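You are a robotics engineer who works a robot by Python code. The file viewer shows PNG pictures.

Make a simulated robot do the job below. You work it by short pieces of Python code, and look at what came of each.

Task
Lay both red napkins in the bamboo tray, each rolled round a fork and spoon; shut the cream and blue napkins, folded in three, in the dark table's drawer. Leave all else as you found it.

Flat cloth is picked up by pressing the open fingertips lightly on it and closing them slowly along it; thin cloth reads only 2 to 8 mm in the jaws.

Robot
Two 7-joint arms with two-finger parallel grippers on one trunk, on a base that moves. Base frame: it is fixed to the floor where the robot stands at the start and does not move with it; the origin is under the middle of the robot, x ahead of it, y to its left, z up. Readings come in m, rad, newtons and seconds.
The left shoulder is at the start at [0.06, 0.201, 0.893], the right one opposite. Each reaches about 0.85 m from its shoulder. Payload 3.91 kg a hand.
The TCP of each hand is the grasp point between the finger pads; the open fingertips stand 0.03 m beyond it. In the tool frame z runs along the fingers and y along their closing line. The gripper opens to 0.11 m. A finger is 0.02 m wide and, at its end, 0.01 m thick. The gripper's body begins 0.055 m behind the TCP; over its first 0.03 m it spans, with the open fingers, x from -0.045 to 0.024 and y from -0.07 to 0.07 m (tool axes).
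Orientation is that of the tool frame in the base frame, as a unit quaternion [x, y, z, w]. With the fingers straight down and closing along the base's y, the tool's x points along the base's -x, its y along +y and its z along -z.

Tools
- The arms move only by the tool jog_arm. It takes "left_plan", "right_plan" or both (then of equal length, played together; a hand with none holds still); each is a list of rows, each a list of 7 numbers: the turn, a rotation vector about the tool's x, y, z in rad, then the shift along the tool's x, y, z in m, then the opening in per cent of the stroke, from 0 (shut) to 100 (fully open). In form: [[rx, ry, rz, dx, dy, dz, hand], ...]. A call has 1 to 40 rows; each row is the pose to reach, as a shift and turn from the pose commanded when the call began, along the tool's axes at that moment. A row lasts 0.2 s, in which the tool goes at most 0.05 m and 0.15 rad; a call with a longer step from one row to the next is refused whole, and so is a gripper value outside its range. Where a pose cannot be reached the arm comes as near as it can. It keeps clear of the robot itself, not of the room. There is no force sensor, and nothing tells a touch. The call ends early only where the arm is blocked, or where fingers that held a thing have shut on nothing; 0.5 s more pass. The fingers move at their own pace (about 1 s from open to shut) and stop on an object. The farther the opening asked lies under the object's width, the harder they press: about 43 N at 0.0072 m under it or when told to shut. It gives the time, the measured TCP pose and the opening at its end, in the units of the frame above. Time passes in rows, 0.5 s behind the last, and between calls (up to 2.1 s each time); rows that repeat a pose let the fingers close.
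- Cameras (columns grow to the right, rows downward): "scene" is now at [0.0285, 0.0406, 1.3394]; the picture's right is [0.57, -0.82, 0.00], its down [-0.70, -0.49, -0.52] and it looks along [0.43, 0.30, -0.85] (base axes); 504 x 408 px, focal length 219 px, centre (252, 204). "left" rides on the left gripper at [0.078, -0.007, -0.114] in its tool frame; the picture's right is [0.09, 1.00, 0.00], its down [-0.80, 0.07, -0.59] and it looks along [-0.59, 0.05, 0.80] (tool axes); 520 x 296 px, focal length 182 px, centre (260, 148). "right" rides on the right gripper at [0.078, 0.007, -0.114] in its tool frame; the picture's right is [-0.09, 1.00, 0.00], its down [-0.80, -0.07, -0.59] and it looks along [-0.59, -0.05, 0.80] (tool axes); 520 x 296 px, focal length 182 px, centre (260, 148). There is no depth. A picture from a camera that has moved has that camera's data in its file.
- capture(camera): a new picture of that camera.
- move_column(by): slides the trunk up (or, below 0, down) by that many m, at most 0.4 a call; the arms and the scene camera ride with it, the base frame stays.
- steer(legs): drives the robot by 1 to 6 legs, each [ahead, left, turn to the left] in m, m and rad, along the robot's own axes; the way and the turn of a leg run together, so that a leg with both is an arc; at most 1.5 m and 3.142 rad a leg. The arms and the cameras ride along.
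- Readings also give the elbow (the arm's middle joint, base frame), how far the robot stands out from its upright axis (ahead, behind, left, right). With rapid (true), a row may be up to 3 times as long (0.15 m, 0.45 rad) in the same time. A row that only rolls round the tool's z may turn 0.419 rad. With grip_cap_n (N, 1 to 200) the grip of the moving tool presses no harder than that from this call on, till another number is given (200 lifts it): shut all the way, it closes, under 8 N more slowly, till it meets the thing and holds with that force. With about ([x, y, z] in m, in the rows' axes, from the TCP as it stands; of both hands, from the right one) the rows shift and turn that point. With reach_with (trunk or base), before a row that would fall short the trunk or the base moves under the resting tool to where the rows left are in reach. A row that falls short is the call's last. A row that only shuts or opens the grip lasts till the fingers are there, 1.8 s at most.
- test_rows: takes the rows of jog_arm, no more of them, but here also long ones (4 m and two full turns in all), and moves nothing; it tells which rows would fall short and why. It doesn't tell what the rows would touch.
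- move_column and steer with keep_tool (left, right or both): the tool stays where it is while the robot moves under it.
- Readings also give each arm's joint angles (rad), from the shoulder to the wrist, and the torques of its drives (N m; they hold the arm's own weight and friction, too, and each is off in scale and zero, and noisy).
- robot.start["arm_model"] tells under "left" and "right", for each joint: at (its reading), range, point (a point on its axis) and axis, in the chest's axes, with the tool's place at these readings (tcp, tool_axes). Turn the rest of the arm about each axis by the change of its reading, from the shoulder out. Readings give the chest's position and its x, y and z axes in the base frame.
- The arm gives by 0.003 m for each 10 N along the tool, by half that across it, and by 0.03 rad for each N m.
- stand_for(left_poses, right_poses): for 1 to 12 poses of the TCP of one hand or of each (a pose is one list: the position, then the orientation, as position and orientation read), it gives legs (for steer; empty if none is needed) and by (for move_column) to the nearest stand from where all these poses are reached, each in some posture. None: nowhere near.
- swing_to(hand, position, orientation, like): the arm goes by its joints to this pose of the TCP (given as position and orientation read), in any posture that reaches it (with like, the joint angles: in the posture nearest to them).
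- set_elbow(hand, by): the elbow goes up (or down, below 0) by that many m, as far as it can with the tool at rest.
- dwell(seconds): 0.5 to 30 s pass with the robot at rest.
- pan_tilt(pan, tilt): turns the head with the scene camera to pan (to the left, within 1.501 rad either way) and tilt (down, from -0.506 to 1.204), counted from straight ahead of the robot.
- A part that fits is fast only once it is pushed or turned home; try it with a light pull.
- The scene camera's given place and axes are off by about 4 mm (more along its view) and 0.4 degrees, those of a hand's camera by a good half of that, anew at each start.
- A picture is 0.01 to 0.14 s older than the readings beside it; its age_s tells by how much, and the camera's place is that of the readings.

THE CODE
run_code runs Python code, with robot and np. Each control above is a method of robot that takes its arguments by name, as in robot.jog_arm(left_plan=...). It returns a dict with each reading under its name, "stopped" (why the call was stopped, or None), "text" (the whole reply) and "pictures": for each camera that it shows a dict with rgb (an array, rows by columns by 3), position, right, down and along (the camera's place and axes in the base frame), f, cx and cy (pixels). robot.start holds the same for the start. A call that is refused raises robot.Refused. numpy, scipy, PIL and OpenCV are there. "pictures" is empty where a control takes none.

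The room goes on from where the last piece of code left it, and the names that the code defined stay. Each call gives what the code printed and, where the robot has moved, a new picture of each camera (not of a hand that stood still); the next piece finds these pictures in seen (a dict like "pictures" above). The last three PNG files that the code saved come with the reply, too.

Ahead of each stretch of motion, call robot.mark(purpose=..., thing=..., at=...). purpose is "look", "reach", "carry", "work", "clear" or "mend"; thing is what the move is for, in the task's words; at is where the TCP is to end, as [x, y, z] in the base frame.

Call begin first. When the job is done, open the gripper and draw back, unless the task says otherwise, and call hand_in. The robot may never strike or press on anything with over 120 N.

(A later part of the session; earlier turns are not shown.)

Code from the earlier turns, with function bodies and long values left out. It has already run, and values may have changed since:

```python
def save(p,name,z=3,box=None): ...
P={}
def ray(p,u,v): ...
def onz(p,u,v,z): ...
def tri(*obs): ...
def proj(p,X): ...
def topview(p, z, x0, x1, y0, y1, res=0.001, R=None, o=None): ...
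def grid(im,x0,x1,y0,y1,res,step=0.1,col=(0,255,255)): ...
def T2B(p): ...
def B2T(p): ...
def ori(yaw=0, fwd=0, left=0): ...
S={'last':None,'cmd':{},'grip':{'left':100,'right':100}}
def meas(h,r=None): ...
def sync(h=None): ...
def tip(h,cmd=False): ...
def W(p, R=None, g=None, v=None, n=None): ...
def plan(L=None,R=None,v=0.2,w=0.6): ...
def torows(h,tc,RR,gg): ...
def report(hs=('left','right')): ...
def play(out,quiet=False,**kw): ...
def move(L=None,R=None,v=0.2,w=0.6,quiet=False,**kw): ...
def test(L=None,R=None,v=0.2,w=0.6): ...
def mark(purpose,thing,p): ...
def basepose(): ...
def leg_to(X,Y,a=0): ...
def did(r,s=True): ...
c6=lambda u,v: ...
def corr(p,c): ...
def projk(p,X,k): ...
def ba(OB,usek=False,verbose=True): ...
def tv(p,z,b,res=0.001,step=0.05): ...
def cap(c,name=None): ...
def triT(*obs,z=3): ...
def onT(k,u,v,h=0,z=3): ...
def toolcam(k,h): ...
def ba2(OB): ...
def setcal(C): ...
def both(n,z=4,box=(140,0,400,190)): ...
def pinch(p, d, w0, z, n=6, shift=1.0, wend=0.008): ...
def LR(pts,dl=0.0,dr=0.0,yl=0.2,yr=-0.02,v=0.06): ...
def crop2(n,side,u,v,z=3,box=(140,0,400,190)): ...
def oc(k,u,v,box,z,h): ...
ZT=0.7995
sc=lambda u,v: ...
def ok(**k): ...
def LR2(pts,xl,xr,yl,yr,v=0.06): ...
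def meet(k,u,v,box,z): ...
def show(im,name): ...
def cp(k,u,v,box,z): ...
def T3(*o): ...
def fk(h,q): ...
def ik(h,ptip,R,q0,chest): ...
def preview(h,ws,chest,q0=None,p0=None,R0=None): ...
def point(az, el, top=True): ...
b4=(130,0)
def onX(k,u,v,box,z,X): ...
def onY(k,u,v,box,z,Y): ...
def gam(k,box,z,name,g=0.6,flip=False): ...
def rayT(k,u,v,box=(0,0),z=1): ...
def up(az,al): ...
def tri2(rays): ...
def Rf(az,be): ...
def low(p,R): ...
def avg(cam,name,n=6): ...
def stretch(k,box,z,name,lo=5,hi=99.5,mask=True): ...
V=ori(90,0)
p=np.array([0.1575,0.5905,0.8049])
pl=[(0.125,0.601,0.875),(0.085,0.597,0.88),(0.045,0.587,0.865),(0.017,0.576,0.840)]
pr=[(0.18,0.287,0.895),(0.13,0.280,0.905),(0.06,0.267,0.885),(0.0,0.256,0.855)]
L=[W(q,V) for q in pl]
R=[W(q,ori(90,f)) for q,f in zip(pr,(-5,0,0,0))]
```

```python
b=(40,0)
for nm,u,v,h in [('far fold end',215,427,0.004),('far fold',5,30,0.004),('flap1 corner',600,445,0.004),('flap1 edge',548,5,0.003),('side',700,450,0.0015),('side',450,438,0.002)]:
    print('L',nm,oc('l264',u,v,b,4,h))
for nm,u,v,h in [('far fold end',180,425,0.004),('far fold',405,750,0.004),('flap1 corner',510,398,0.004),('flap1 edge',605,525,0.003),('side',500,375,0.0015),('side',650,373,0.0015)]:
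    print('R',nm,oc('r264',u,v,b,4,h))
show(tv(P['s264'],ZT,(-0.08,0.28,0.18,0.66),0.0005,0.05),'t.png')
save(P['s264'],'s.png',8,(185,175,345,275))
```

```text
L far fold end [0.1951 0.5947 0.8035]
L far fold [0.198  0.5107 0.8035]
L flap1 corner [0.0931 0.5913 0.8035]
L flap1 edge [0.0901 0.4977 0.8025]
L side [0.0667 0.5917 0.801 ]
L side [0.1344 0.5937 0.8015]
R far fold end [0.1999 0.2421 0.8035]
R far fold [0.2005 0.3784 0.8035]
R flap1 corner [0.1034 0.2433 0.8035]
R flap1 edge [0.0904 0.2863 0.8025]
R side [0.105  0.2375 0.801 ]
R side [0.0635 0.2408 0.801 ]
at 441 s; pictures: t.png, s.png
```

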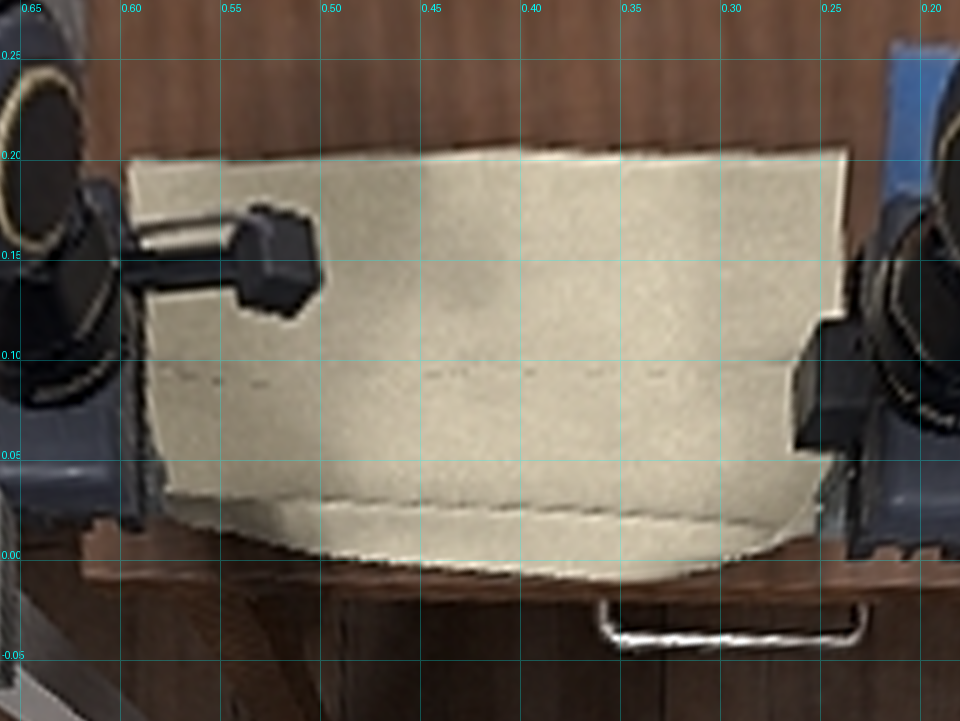

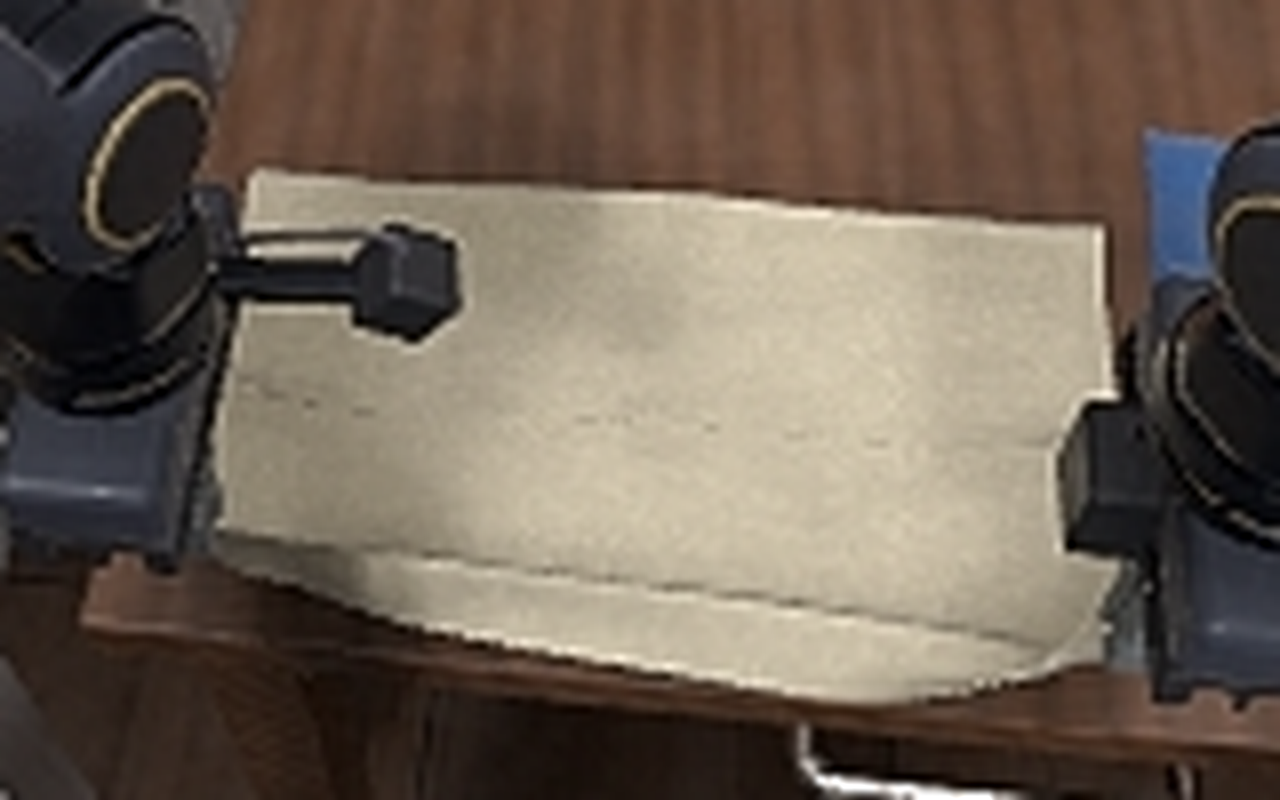

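```python
yL,yR=0.578,0.2518
pl=[(0.042,0.862,-3),(0.078,0.870,-8),(0.113,0.860,-13),(0.137,0.840,-17),(0.152,0.814,-20)]
pr=[(0.028,0.887,-5),(0.078,0.900,-13),(0.129,0.887,-21),(0.162,0.858,-28),(0.183,0.817,-33)]
L=[W((x,yL,z),ori(90,f)) for x,z,f in pl];R=[W((x,yR,z),ori(90,f)) for x,z,f in pr]
print(low((0.183,yR,0.817),ori(90,-33)))
mark('work','cream napkin',(0.17,0.416,0.815))
if ok(L=L,R=R): move(L=L,R=R,v=0.1,quiet=True)
report()
both('265')
stretch('l265',(130,0,390,190),5,'l.png')
save(P['r265'],'r.png',5,(130,50,390,190))
stretch('s265',(190,180,345,250),8,'s.png')
```

```text
(array([0.288, 0.297, 0.85 ]), np.float64(0.806))
10 rows: every row is in reach
left tip [0.1521 0.5787 0.8145] err mm [0.  0.7 0.5] deg [ 0.1 -0.2  0.1] w 0.0016 q [-0.581, 0.782, -0.661, 1.574, 0.119, 1.276, 1.567] tq [-5.68, -11.59, -0.98, -3.67, -0.24, 0.25, 0.07] elb [-0.02  0.58  1.22]
right tip [0.1826 0.2527 0.8174] err mm [-0.4  0.9  0.4] deg [-0.2 -0.1 -0.1] w 0.0016 q [-0.492, 1.025, -0.744, 1.223, 0.244, 1.644, -1.662] tq [-5.87, -13.9, -1.56, -5.78, -0.52, 0.65, 0.18] elb [0.03 0.28 1.16]
t 444.0 stopped None chest [-0.277  0.415  0.953]
at 444 s; pictures: scene, right, left, l.png, r.png, s.png
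```

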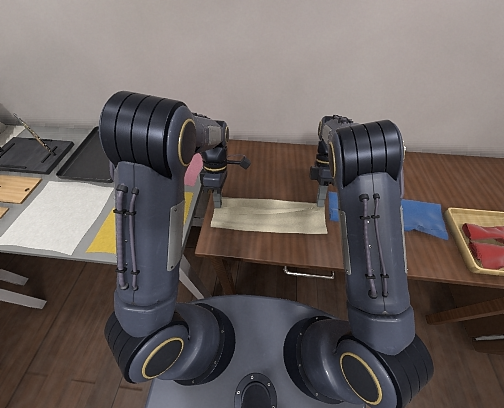

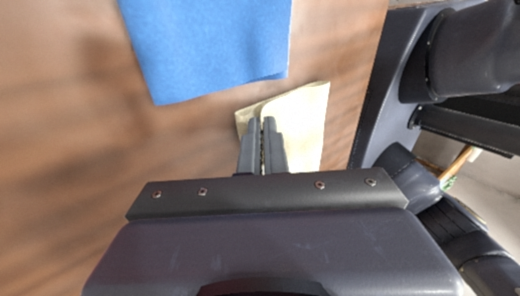

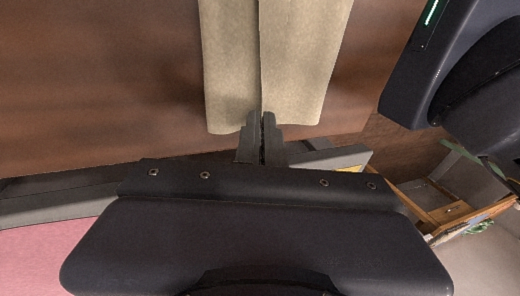

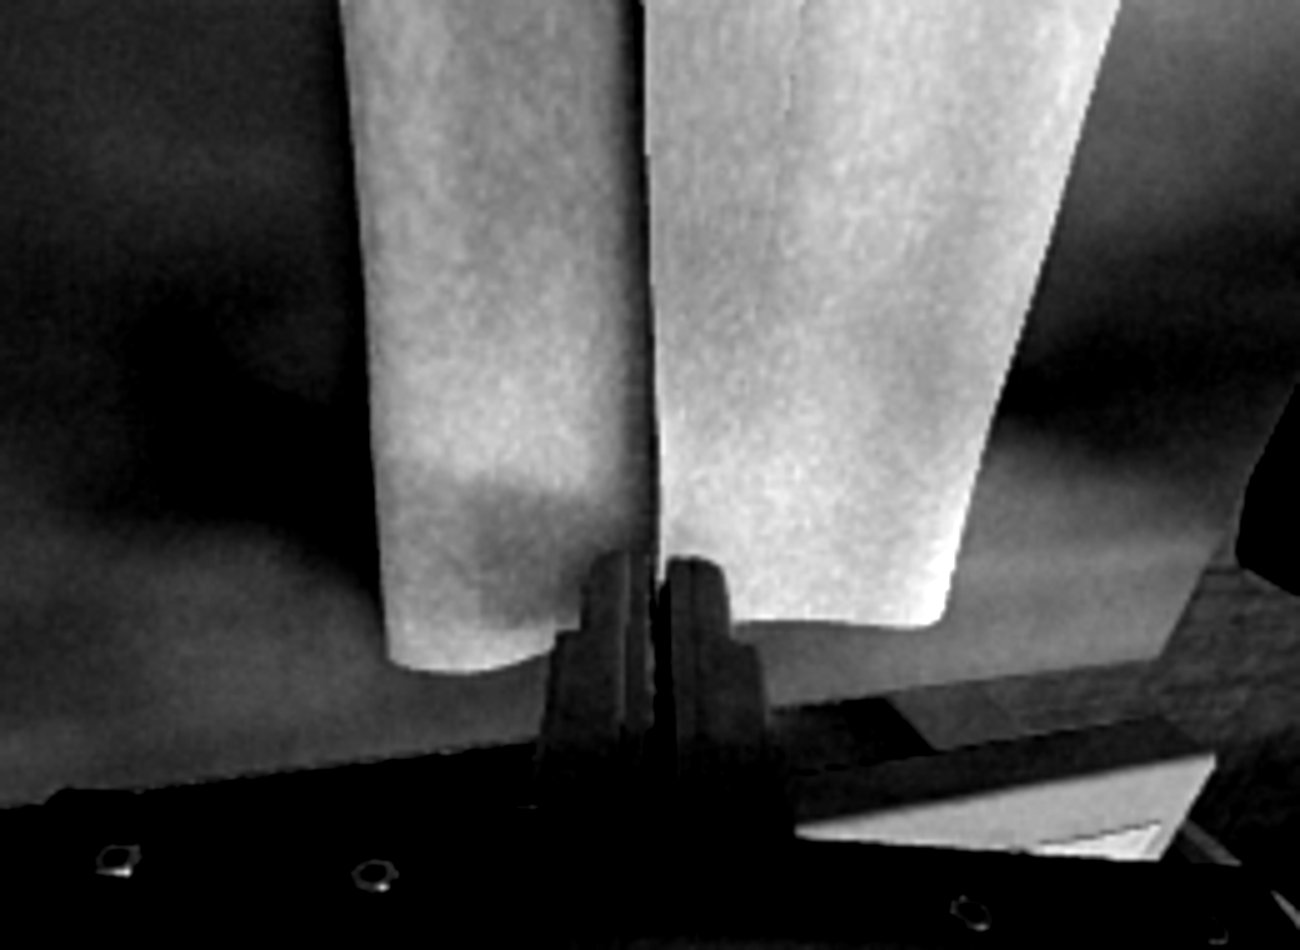

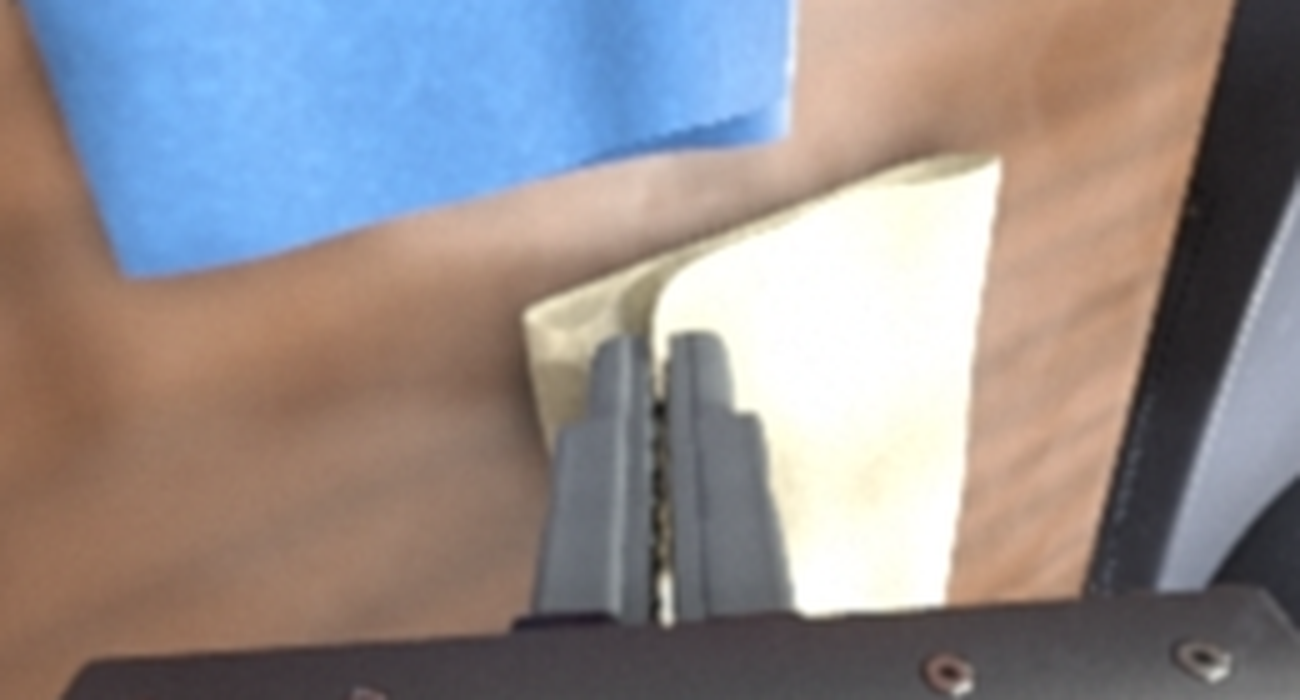

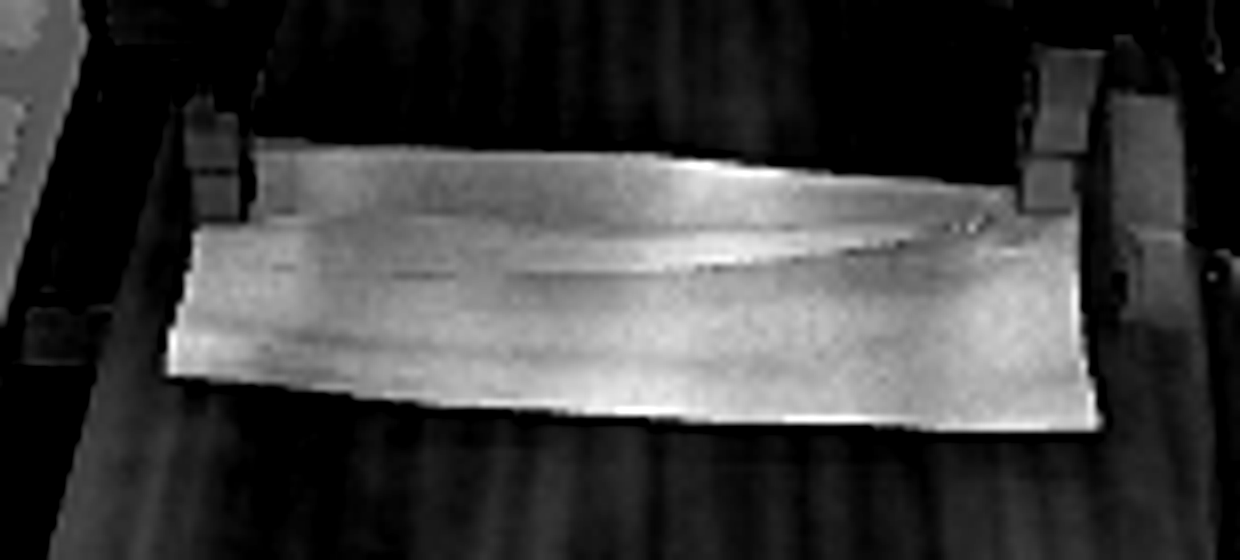

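```python
mark('work','cream napkin',(0.168,0.579,0.815))
S['grip']['left']=0.003/0.11*100
L=[W((0.155,yL,0.814),ori(90,-16),g=0.003),W((0.160,yL,0.815),ori(90,-9),g=0.02),W((0.164,yL,0.816),ori(90,-3),g=0.045),W((0.166,yL+0.001,0.815),V,g=0.08)]
move(L=L,v=0.05,w=0.4,quiet=True)
report(('left',))
both('266')
stretch('l266',(130,0,390,190),5,'l.png')
stretch('s266',(190,180,345,250),8,'s.png')
```

```text
left tip [0.1655 0.5794 0.8156] err mm [-0.3  0.3  0.6] deg [0.2 0.3 0.2] w 0.0797 q [-0.721, 0.623, -0.726, 1.822, 0.061, 0.864, 1.62] tq [-4.94, -8.58, -0.55, -4.45, -0.12, -0.17, 0.11] elb [-0.07  0.59  1.25]
t 445.7 stopped None chest [-0.278  0.415  0.953]
at 446 s; pictures: scene, left, l.png, s.png
```

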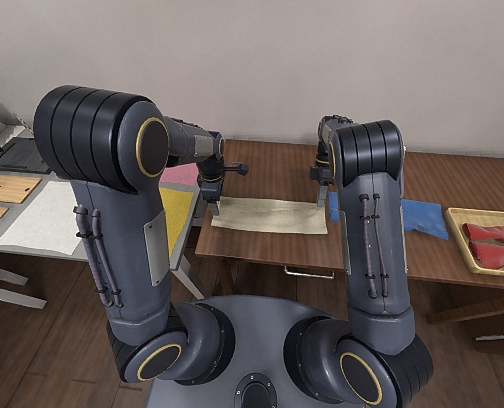

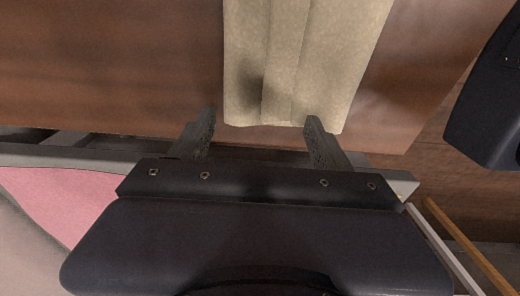

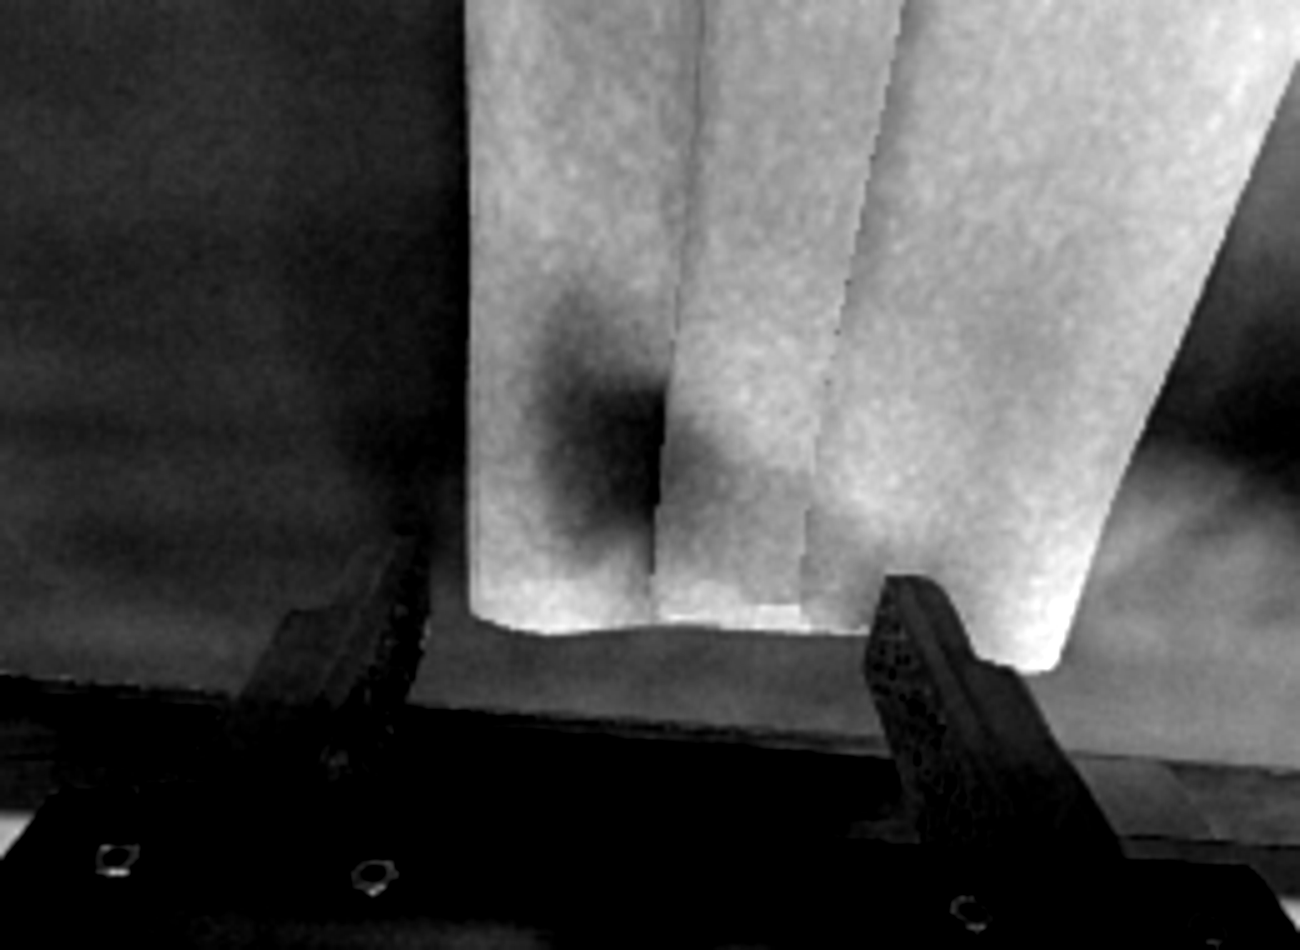

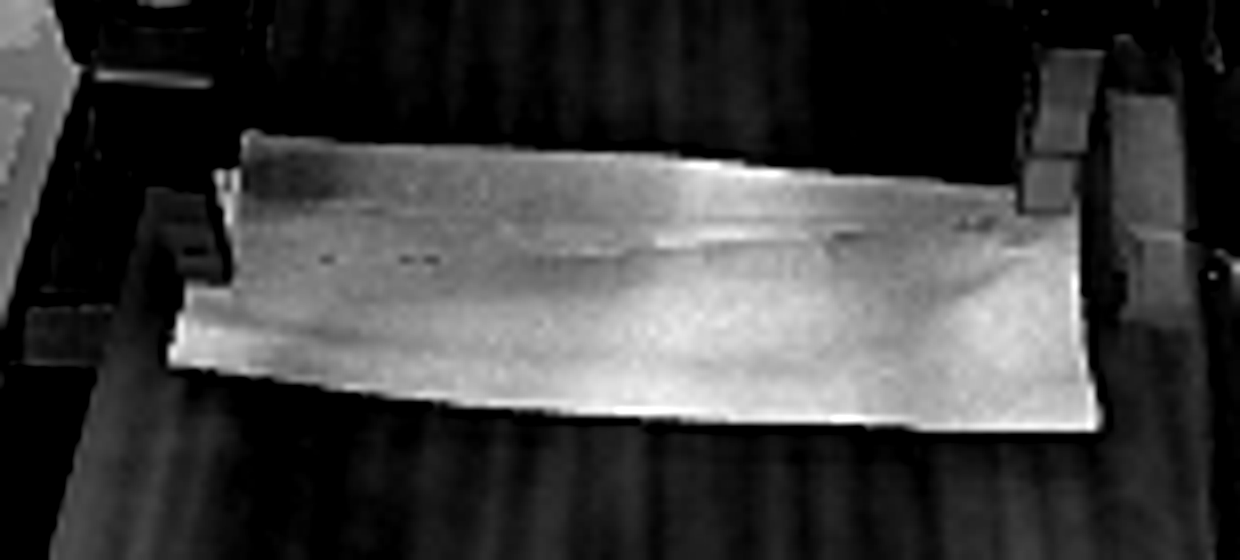

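```python
print('edge',oc('l266',800,600,b4,5,0.006),oc('l266',850,270,b4,5,0.007),'crest',oc('l266',655,600,b4,5,0.006))
L=[W((0.171,0.577,0.809),V,v=0.04),W((0.172,0.577,0.8041),V,v=0.03),W((0.193,0.577,0.8041),V,v=0.03)]
move(L=L,v=0.05,quiet=True)
report(('left',))
both('267')
stretch('l267',(160,0,420,190),5,'l.png')
stretch('s267',(190,180,345,250),8,'s.png')
```

```text
edge [0.1377 0.5815 0.8055] [0.1407 0.5249 0.8065] crest [0.1651 0.5838 0.8055]
left tip [0.1933 0.5783 0.8043] err mm [0.3 1.2 0.2] deg [ 0.2 -0.   0.1] w 0.0797 q [-0.656, 0.698, -0.693, 1.73, 0.093, 0.869, 1.593] tq [-4.78, -9.78, -0.25, -4.32, 0.03, -0.04, 0.05] elb [-0.05  0.58  1.24]
t 447.4 stopped None chest [-0.277  0.415  0.953]
at 448 s; pictures: scene, left, l.png, s.png
```

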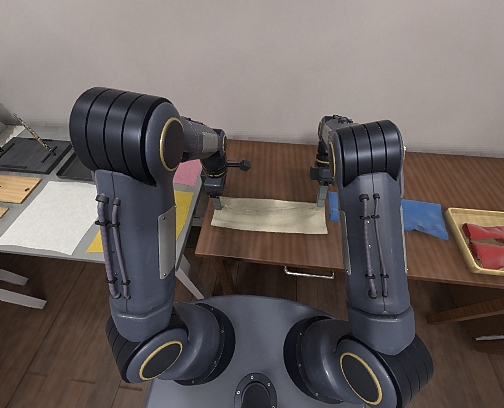

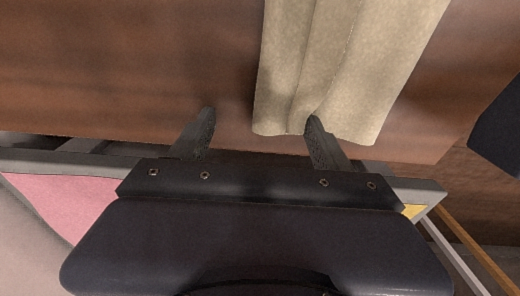

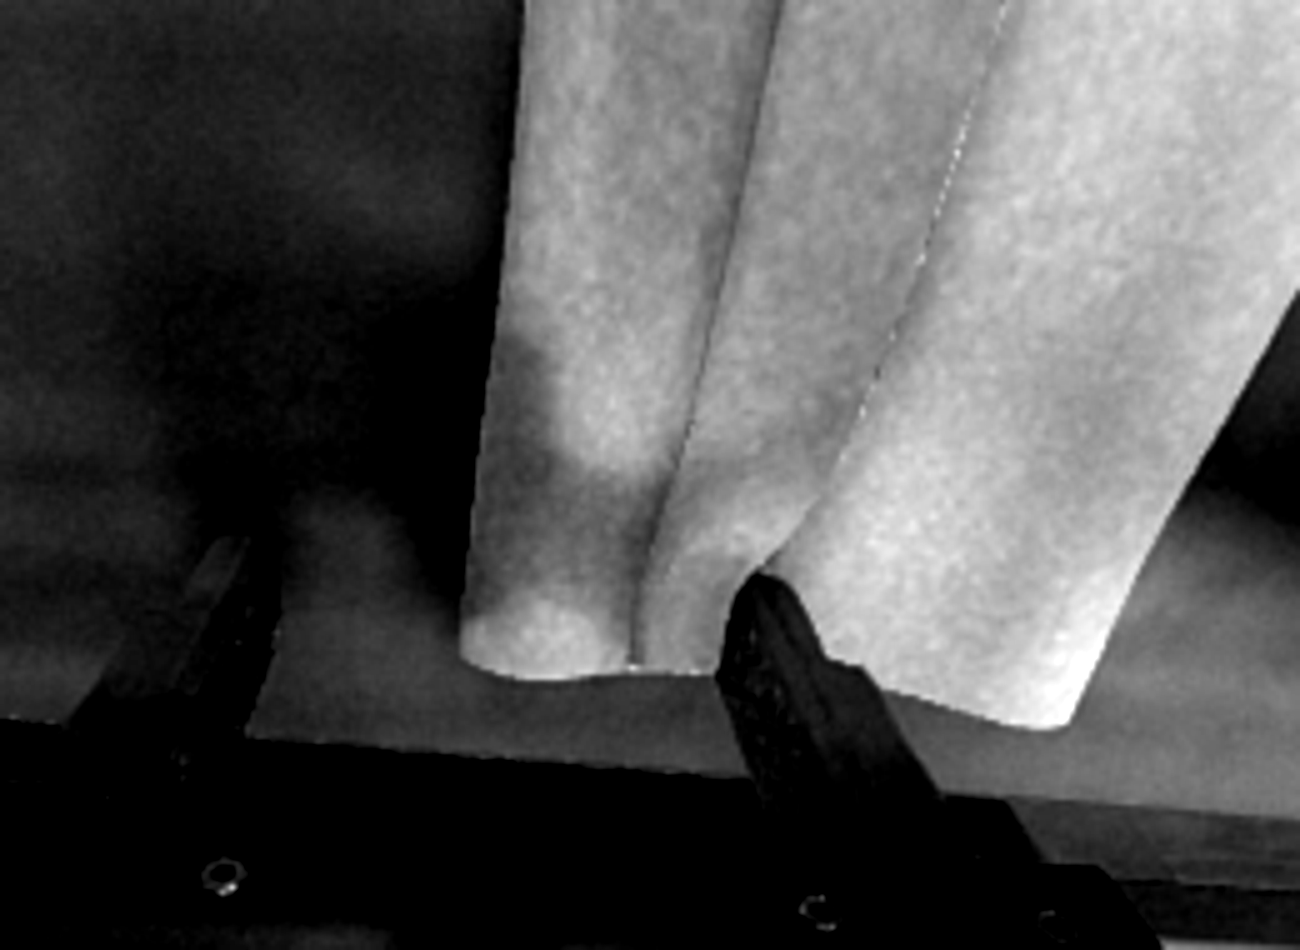

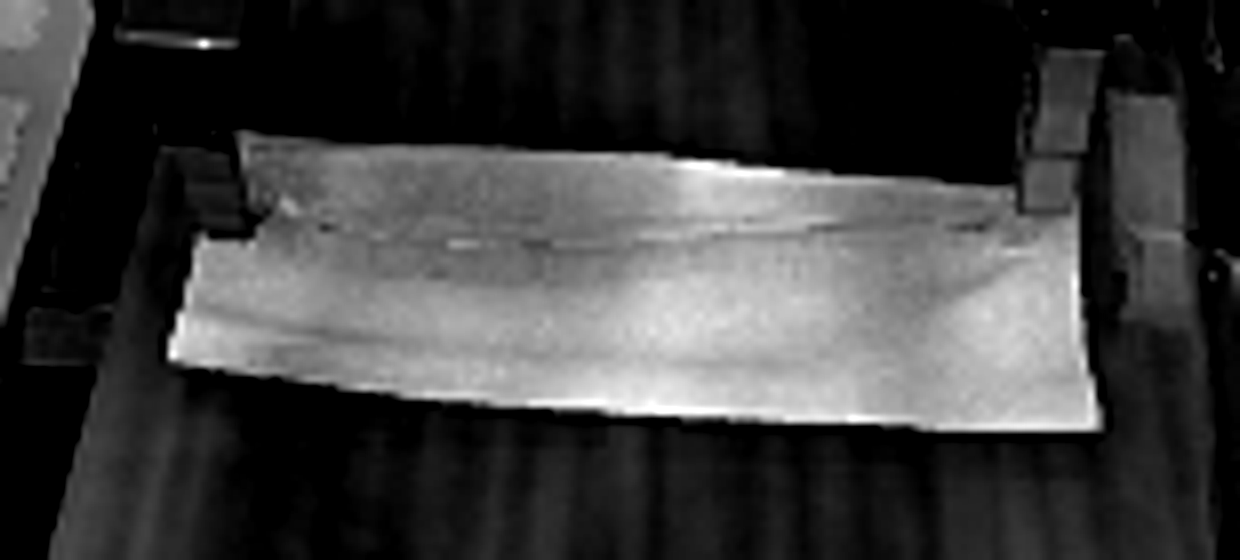

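```python
L=[W((0.198,0.577,0.809),V),W((0.207,0.577,0.8135),V),W((0.218,0.577,0.813),V)]
move(L=L,v=0.03,quiet=True)
report(('left',))
both('268')
stretch('l268',(160,0,420,190),5,'l.png')
stretch('s268',(190,180,345,250),8,'s.png')
```

```text
left tip [0.218  0.5779 0.8132] err mm [-0.   0.9  0.2] deg [ 0.2 -0.   0.2] w 0.0797 q [-0.625, 0.735, -0.682, 1.623, 0.103, 0.935, 1.585] tq [-4.83, -11.32, -0.51, -4.47, -0.09, -0.12, 0.02] elb [-0.04  0.58  1.23]
t 449.1 stopped None chest [-0.277  0.415  0.953]
at 449 s; pictures: scene, left, l.png, s.png
```

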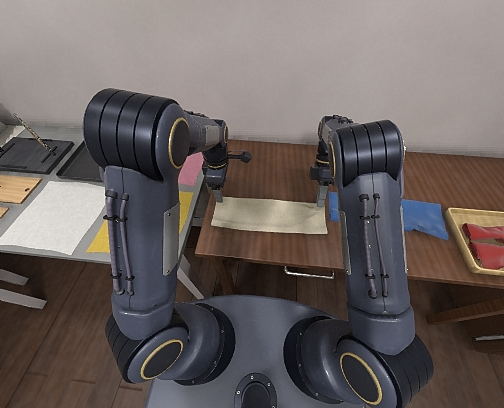

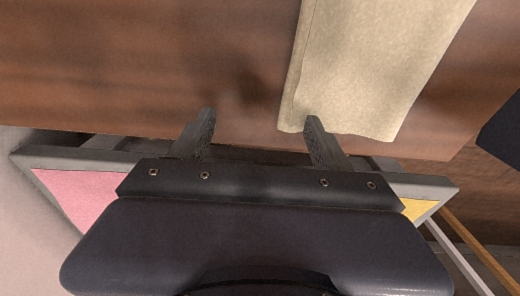

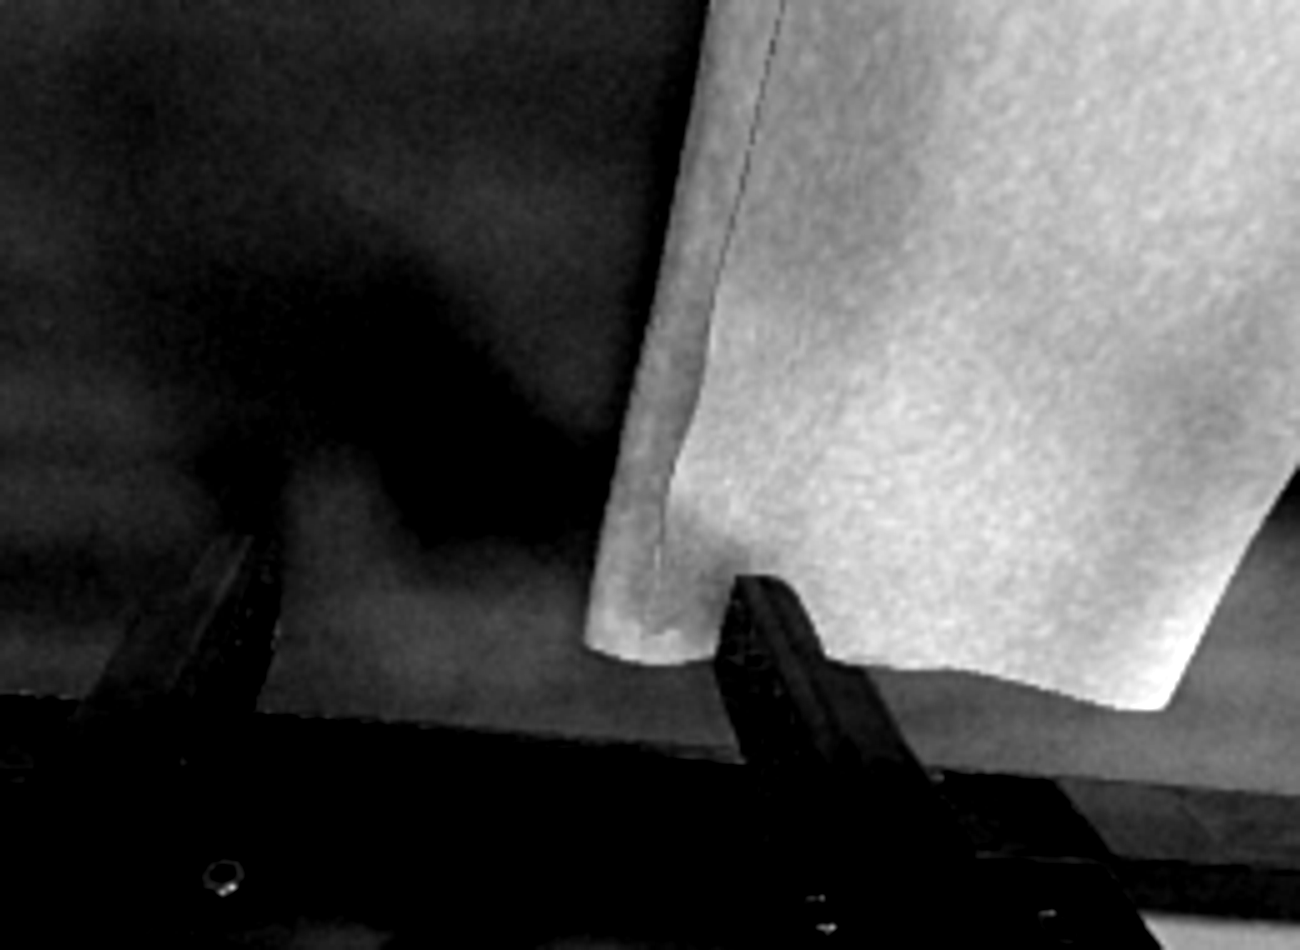

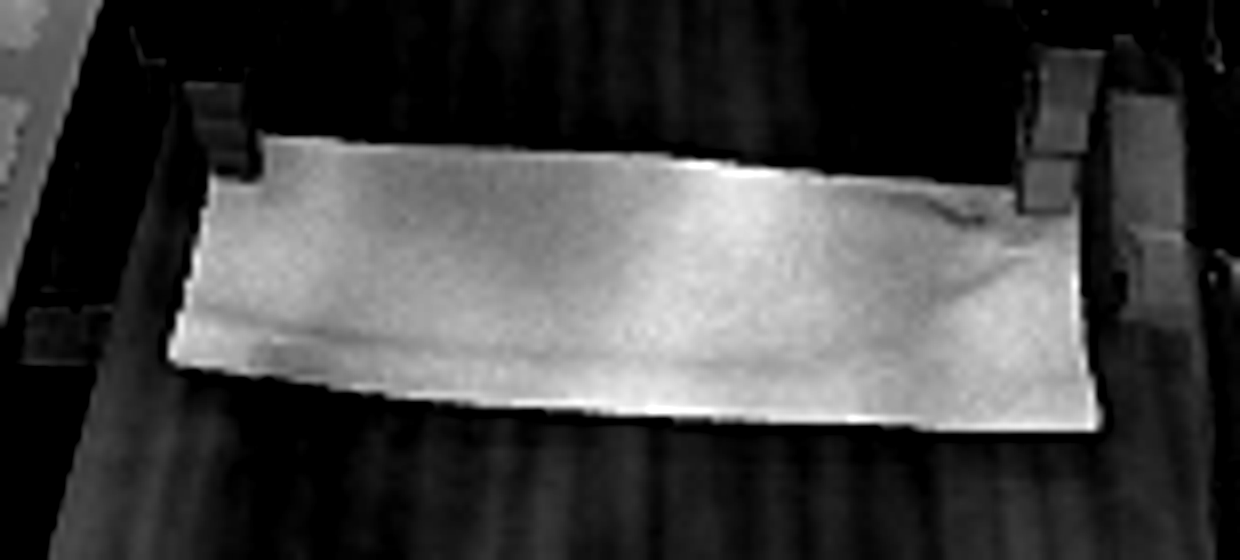

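```python
mark('clear','cream napkin',(0.21,0.416,0.90))
S['grip']['right']=0.003/0.11*100
R=[W((0.186,yR,0.818),ori(90,-33),g=0.003),W((0.194,yR,0.821),ori(90,-30),g=0.014,v=0.03),W((0.210,yR,0.83),ori(90,-24),g=0.022,v=0.05),W((0.205,0.25,0.90),ori(90,-5),g=0.04)]
L=[W((0.219,0.578,0.82),V),W((0.22,0.58,0.83),V),W((0.215,0.59,0.85),V),W((0.19,0.61,0.90),V,g=0.05)]
move(L=L,R=R,v=0.15,quiet=True)
report()
both('269')
stretch('l269',(130,0,390,190),5,'l.png')
save(P['r269'],'r.png',5,(130,0,390,190))
show(tv(P['s269'],ZT,(0.0,0.30,0.15,0.68),0.0005,0.05),'t.png')
for h in ('left','right'): print([ (j['range']) for j in robot.start['arm_model'][h]['joints']] if 'joints' in robot.start['arm_model'][h] else robot.start['arm_model'][h])
```

```text
left tip [0.1898 0.6113 0.9   ] err mm [-0.2  1.3  0. ] deg [0.1 0.1 0.1] w 0.05 q [-0.721, 0.511, -0.77, 1.623, -0.005, 1.14, 1.592] tq [-4.12, -7.13, 0.18, -5.44, 0.01, -0.03, 0.08] elb [-0.1   0.62  1.27]
right tip [0.2055 0.2509 0.9002] err mm [0.5 0.9 0.2] deg [ 0.   0.1 -0. ] w 0.0403 q [-0.768, 0.681, -0.876, 1.477, 0.164, 1.285, -1.613] tq [-4.09, -9.34, -0.36, -6.96, -0.08, 0.11, 0.13] elb [-0.07  0.26  1.25]
t 451.4 stopped None chest [-0.278  0.415  0.952]
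{'at': [0.36146, 0.06213, -0.04189, 1.7928, -0.3475, 1.16745, -0.28397], 'range': [[-2.25147, 2.25147], [-1.46608, 2.05949], [-2.56563, 2.56563], [0.03491, 2.6529], [-2.86234, 2.86234], [-2.00713, 2.00713], [-3.00197, 3.00197]], 'point': [[0.059, 0.1455, -0.1507], [0.0588, 0.2005, 0.0005], [0.0646, 0.2372, 0.0948], [0.0781, 0.3229, 0.315], [0.1662, 0.3487, 0.2759], [0.3536, 0.4036, 0.1929], [0.3537, 0.4037, 0.1229]], 'axis': [[-0.0012, 0.342, 0.9397], [-0.3532, 0.879, -0.3204], [-0.0569, -0.362, -0.9305], [-0.392, 0.8652, -0.3126], [-0.8832, -0.2586, 0.3914], [-0.2808, 0.9598, 0.0008], [-0.001, -0.0011, 1.0]], 'slides': [False, False, False, False, False, False, False], 'tcp': [0.3538, 0.4038, -0.0121], 'tool_axes': [[-1.0, -0.0006, -0.001], [-0.0006, 1.0, 0.0011], [0.001, 0.0011, -1.0]]}
{'at': [-0.54594, 0.60807, 0.4215, 1.89857, -0.51714, 1.04266, 1.27985], 'range': [[-2.25147, 2.25147], [-1.46608, 2.05949], [-2.56563, 2.56563], [0.03491, 2.6529], [-2.86234, 2.86234], [-2.00713, 2.00713], [-3.00197, 3.00197]], 'point': [[0.059, -0.1469, -0.151], [0.0588, -0.2023, 0.0001], [0.1082, -0.2026, 0.0887], [0.2235, -0.2035, 0.2953], [0.2483, -0.1209, 0.245], [0.301, 0.0546, 0.1381], [0.301, 0.0546, 0.0681]], 'axis': [[0.0012, 0.3438, -0.9391], [-0.5195, 0.8026, 0.2932], [0.4871, -0.0037, 0.8733], [-0.7613, 0.4883, 0.4267], [0.2484, 0.8274, -0.5037], [-0.9579, 0.2873, -0.0005], [0.0006, 0.0002, -1.0]], 'slides': [False, False, False, False, False, False, False], 'tcp': [0.3011, 0.0547, -0.0669], 'tool_axes': [[-1.0, 0.0005, -0.0006], [0.0005, 1.0, 0.0002], [0.0006, 0.0002, -1.0]]}
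at 451 s; pictures: scene, right, left, l.png, r.png, t.png
```

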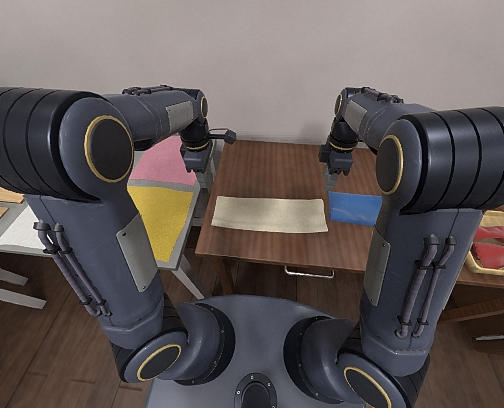

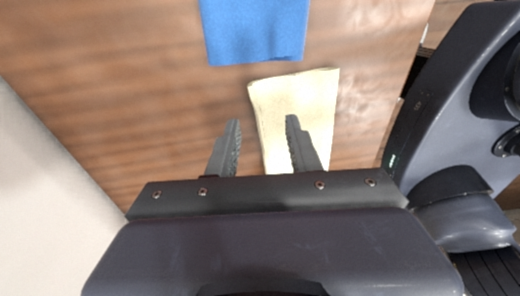

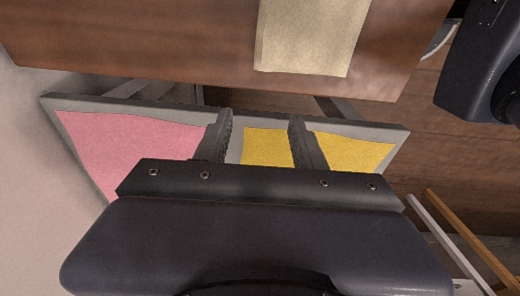

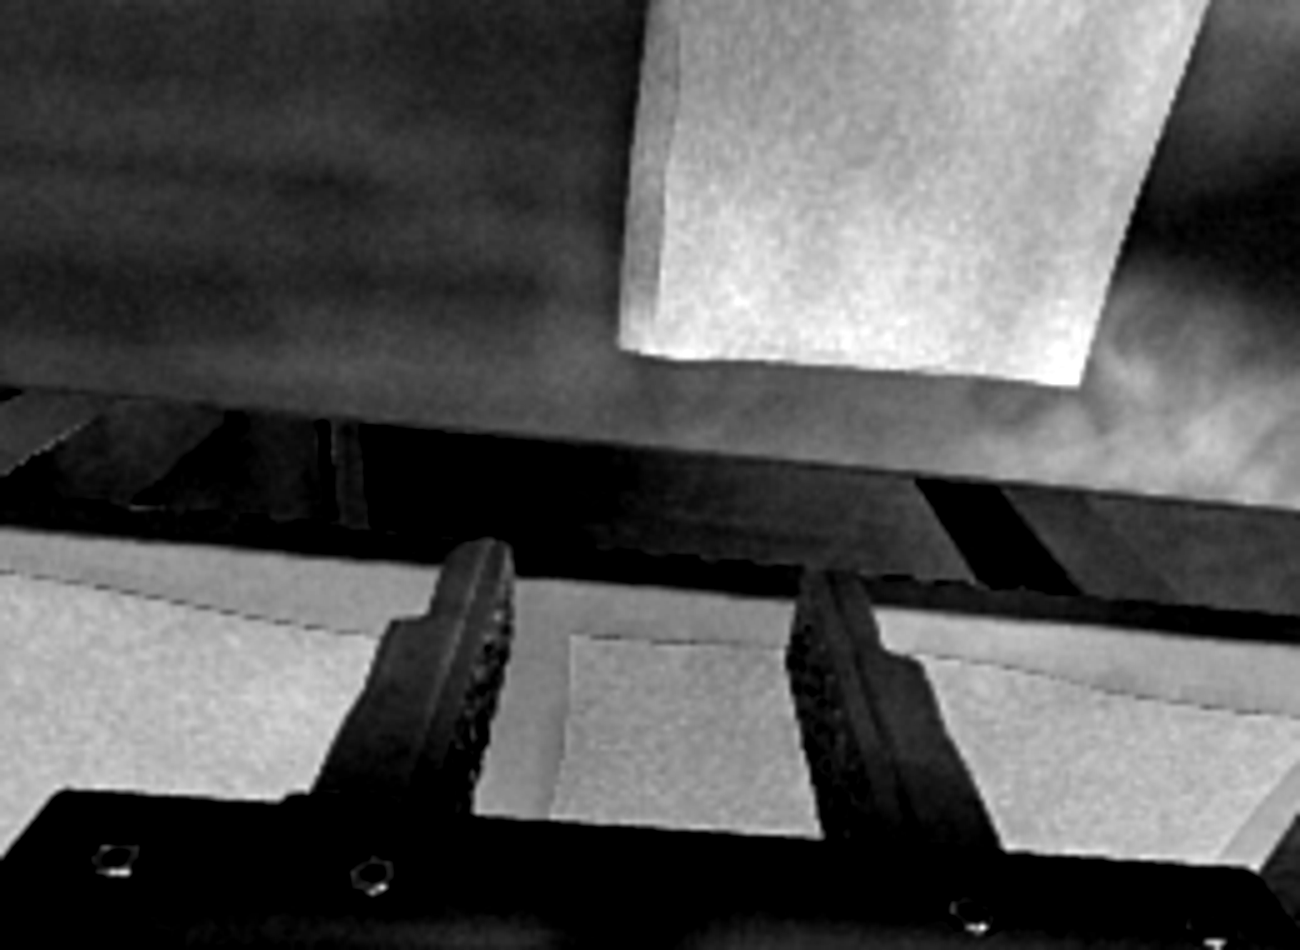

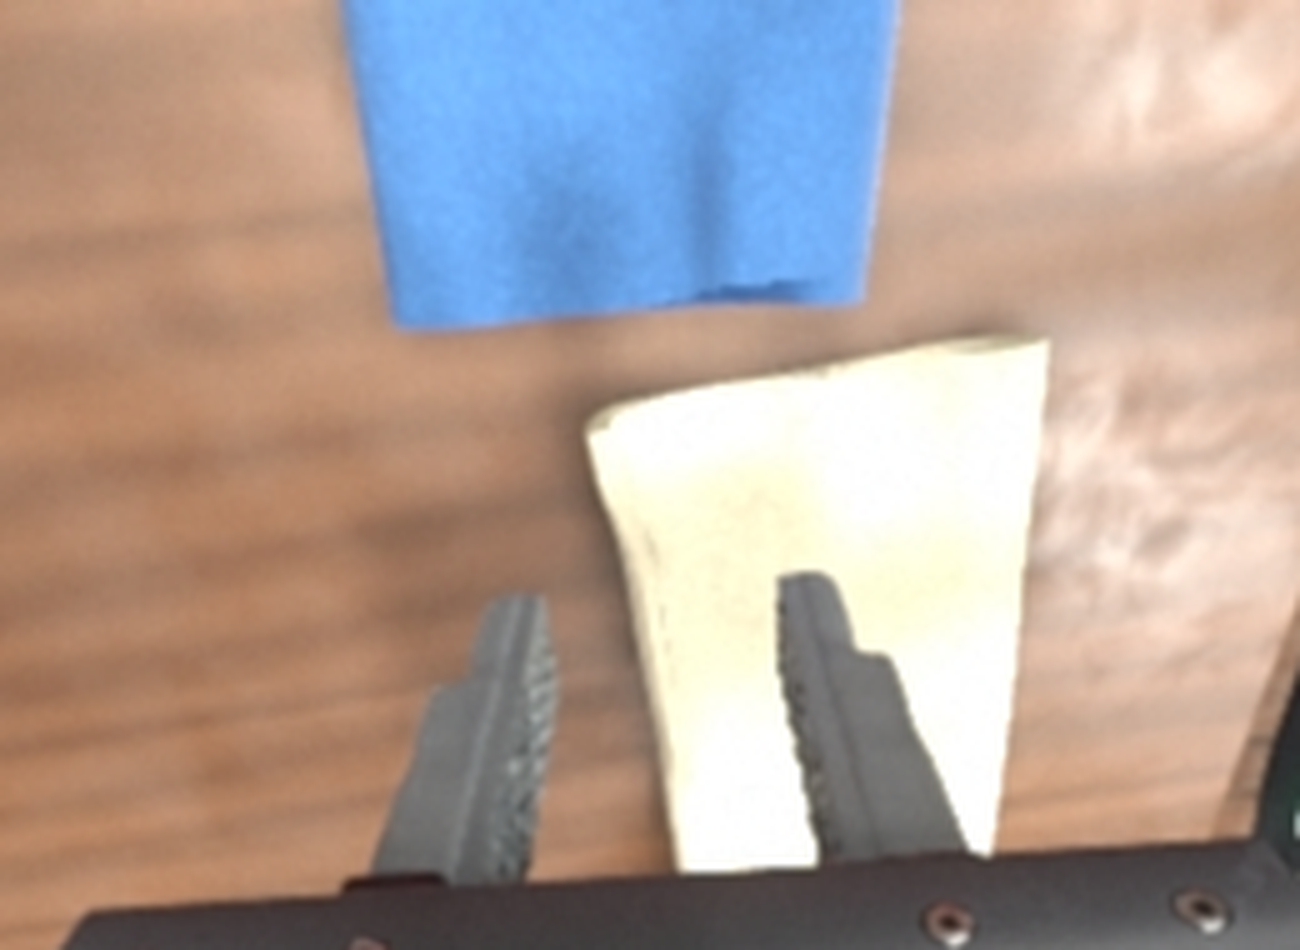

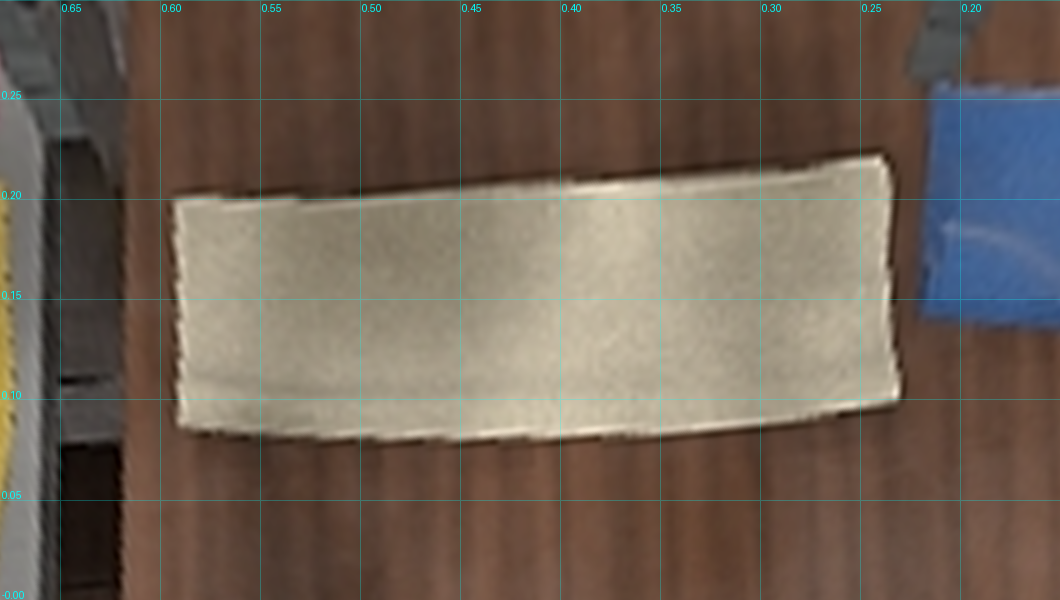

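```python
gam('r265',(330,0,520,230),5,'a.png',0.55)
gam('r254',(330,0,520,230),5,'b.png',0.55)
gam('l265',(330,0,520,230),5,'c.png',0.55)
print(basepose())
```

```text
[-0.2763  0.4151  0.002 ]
at 451 s; pictures: a.png, b.png, c.png
```

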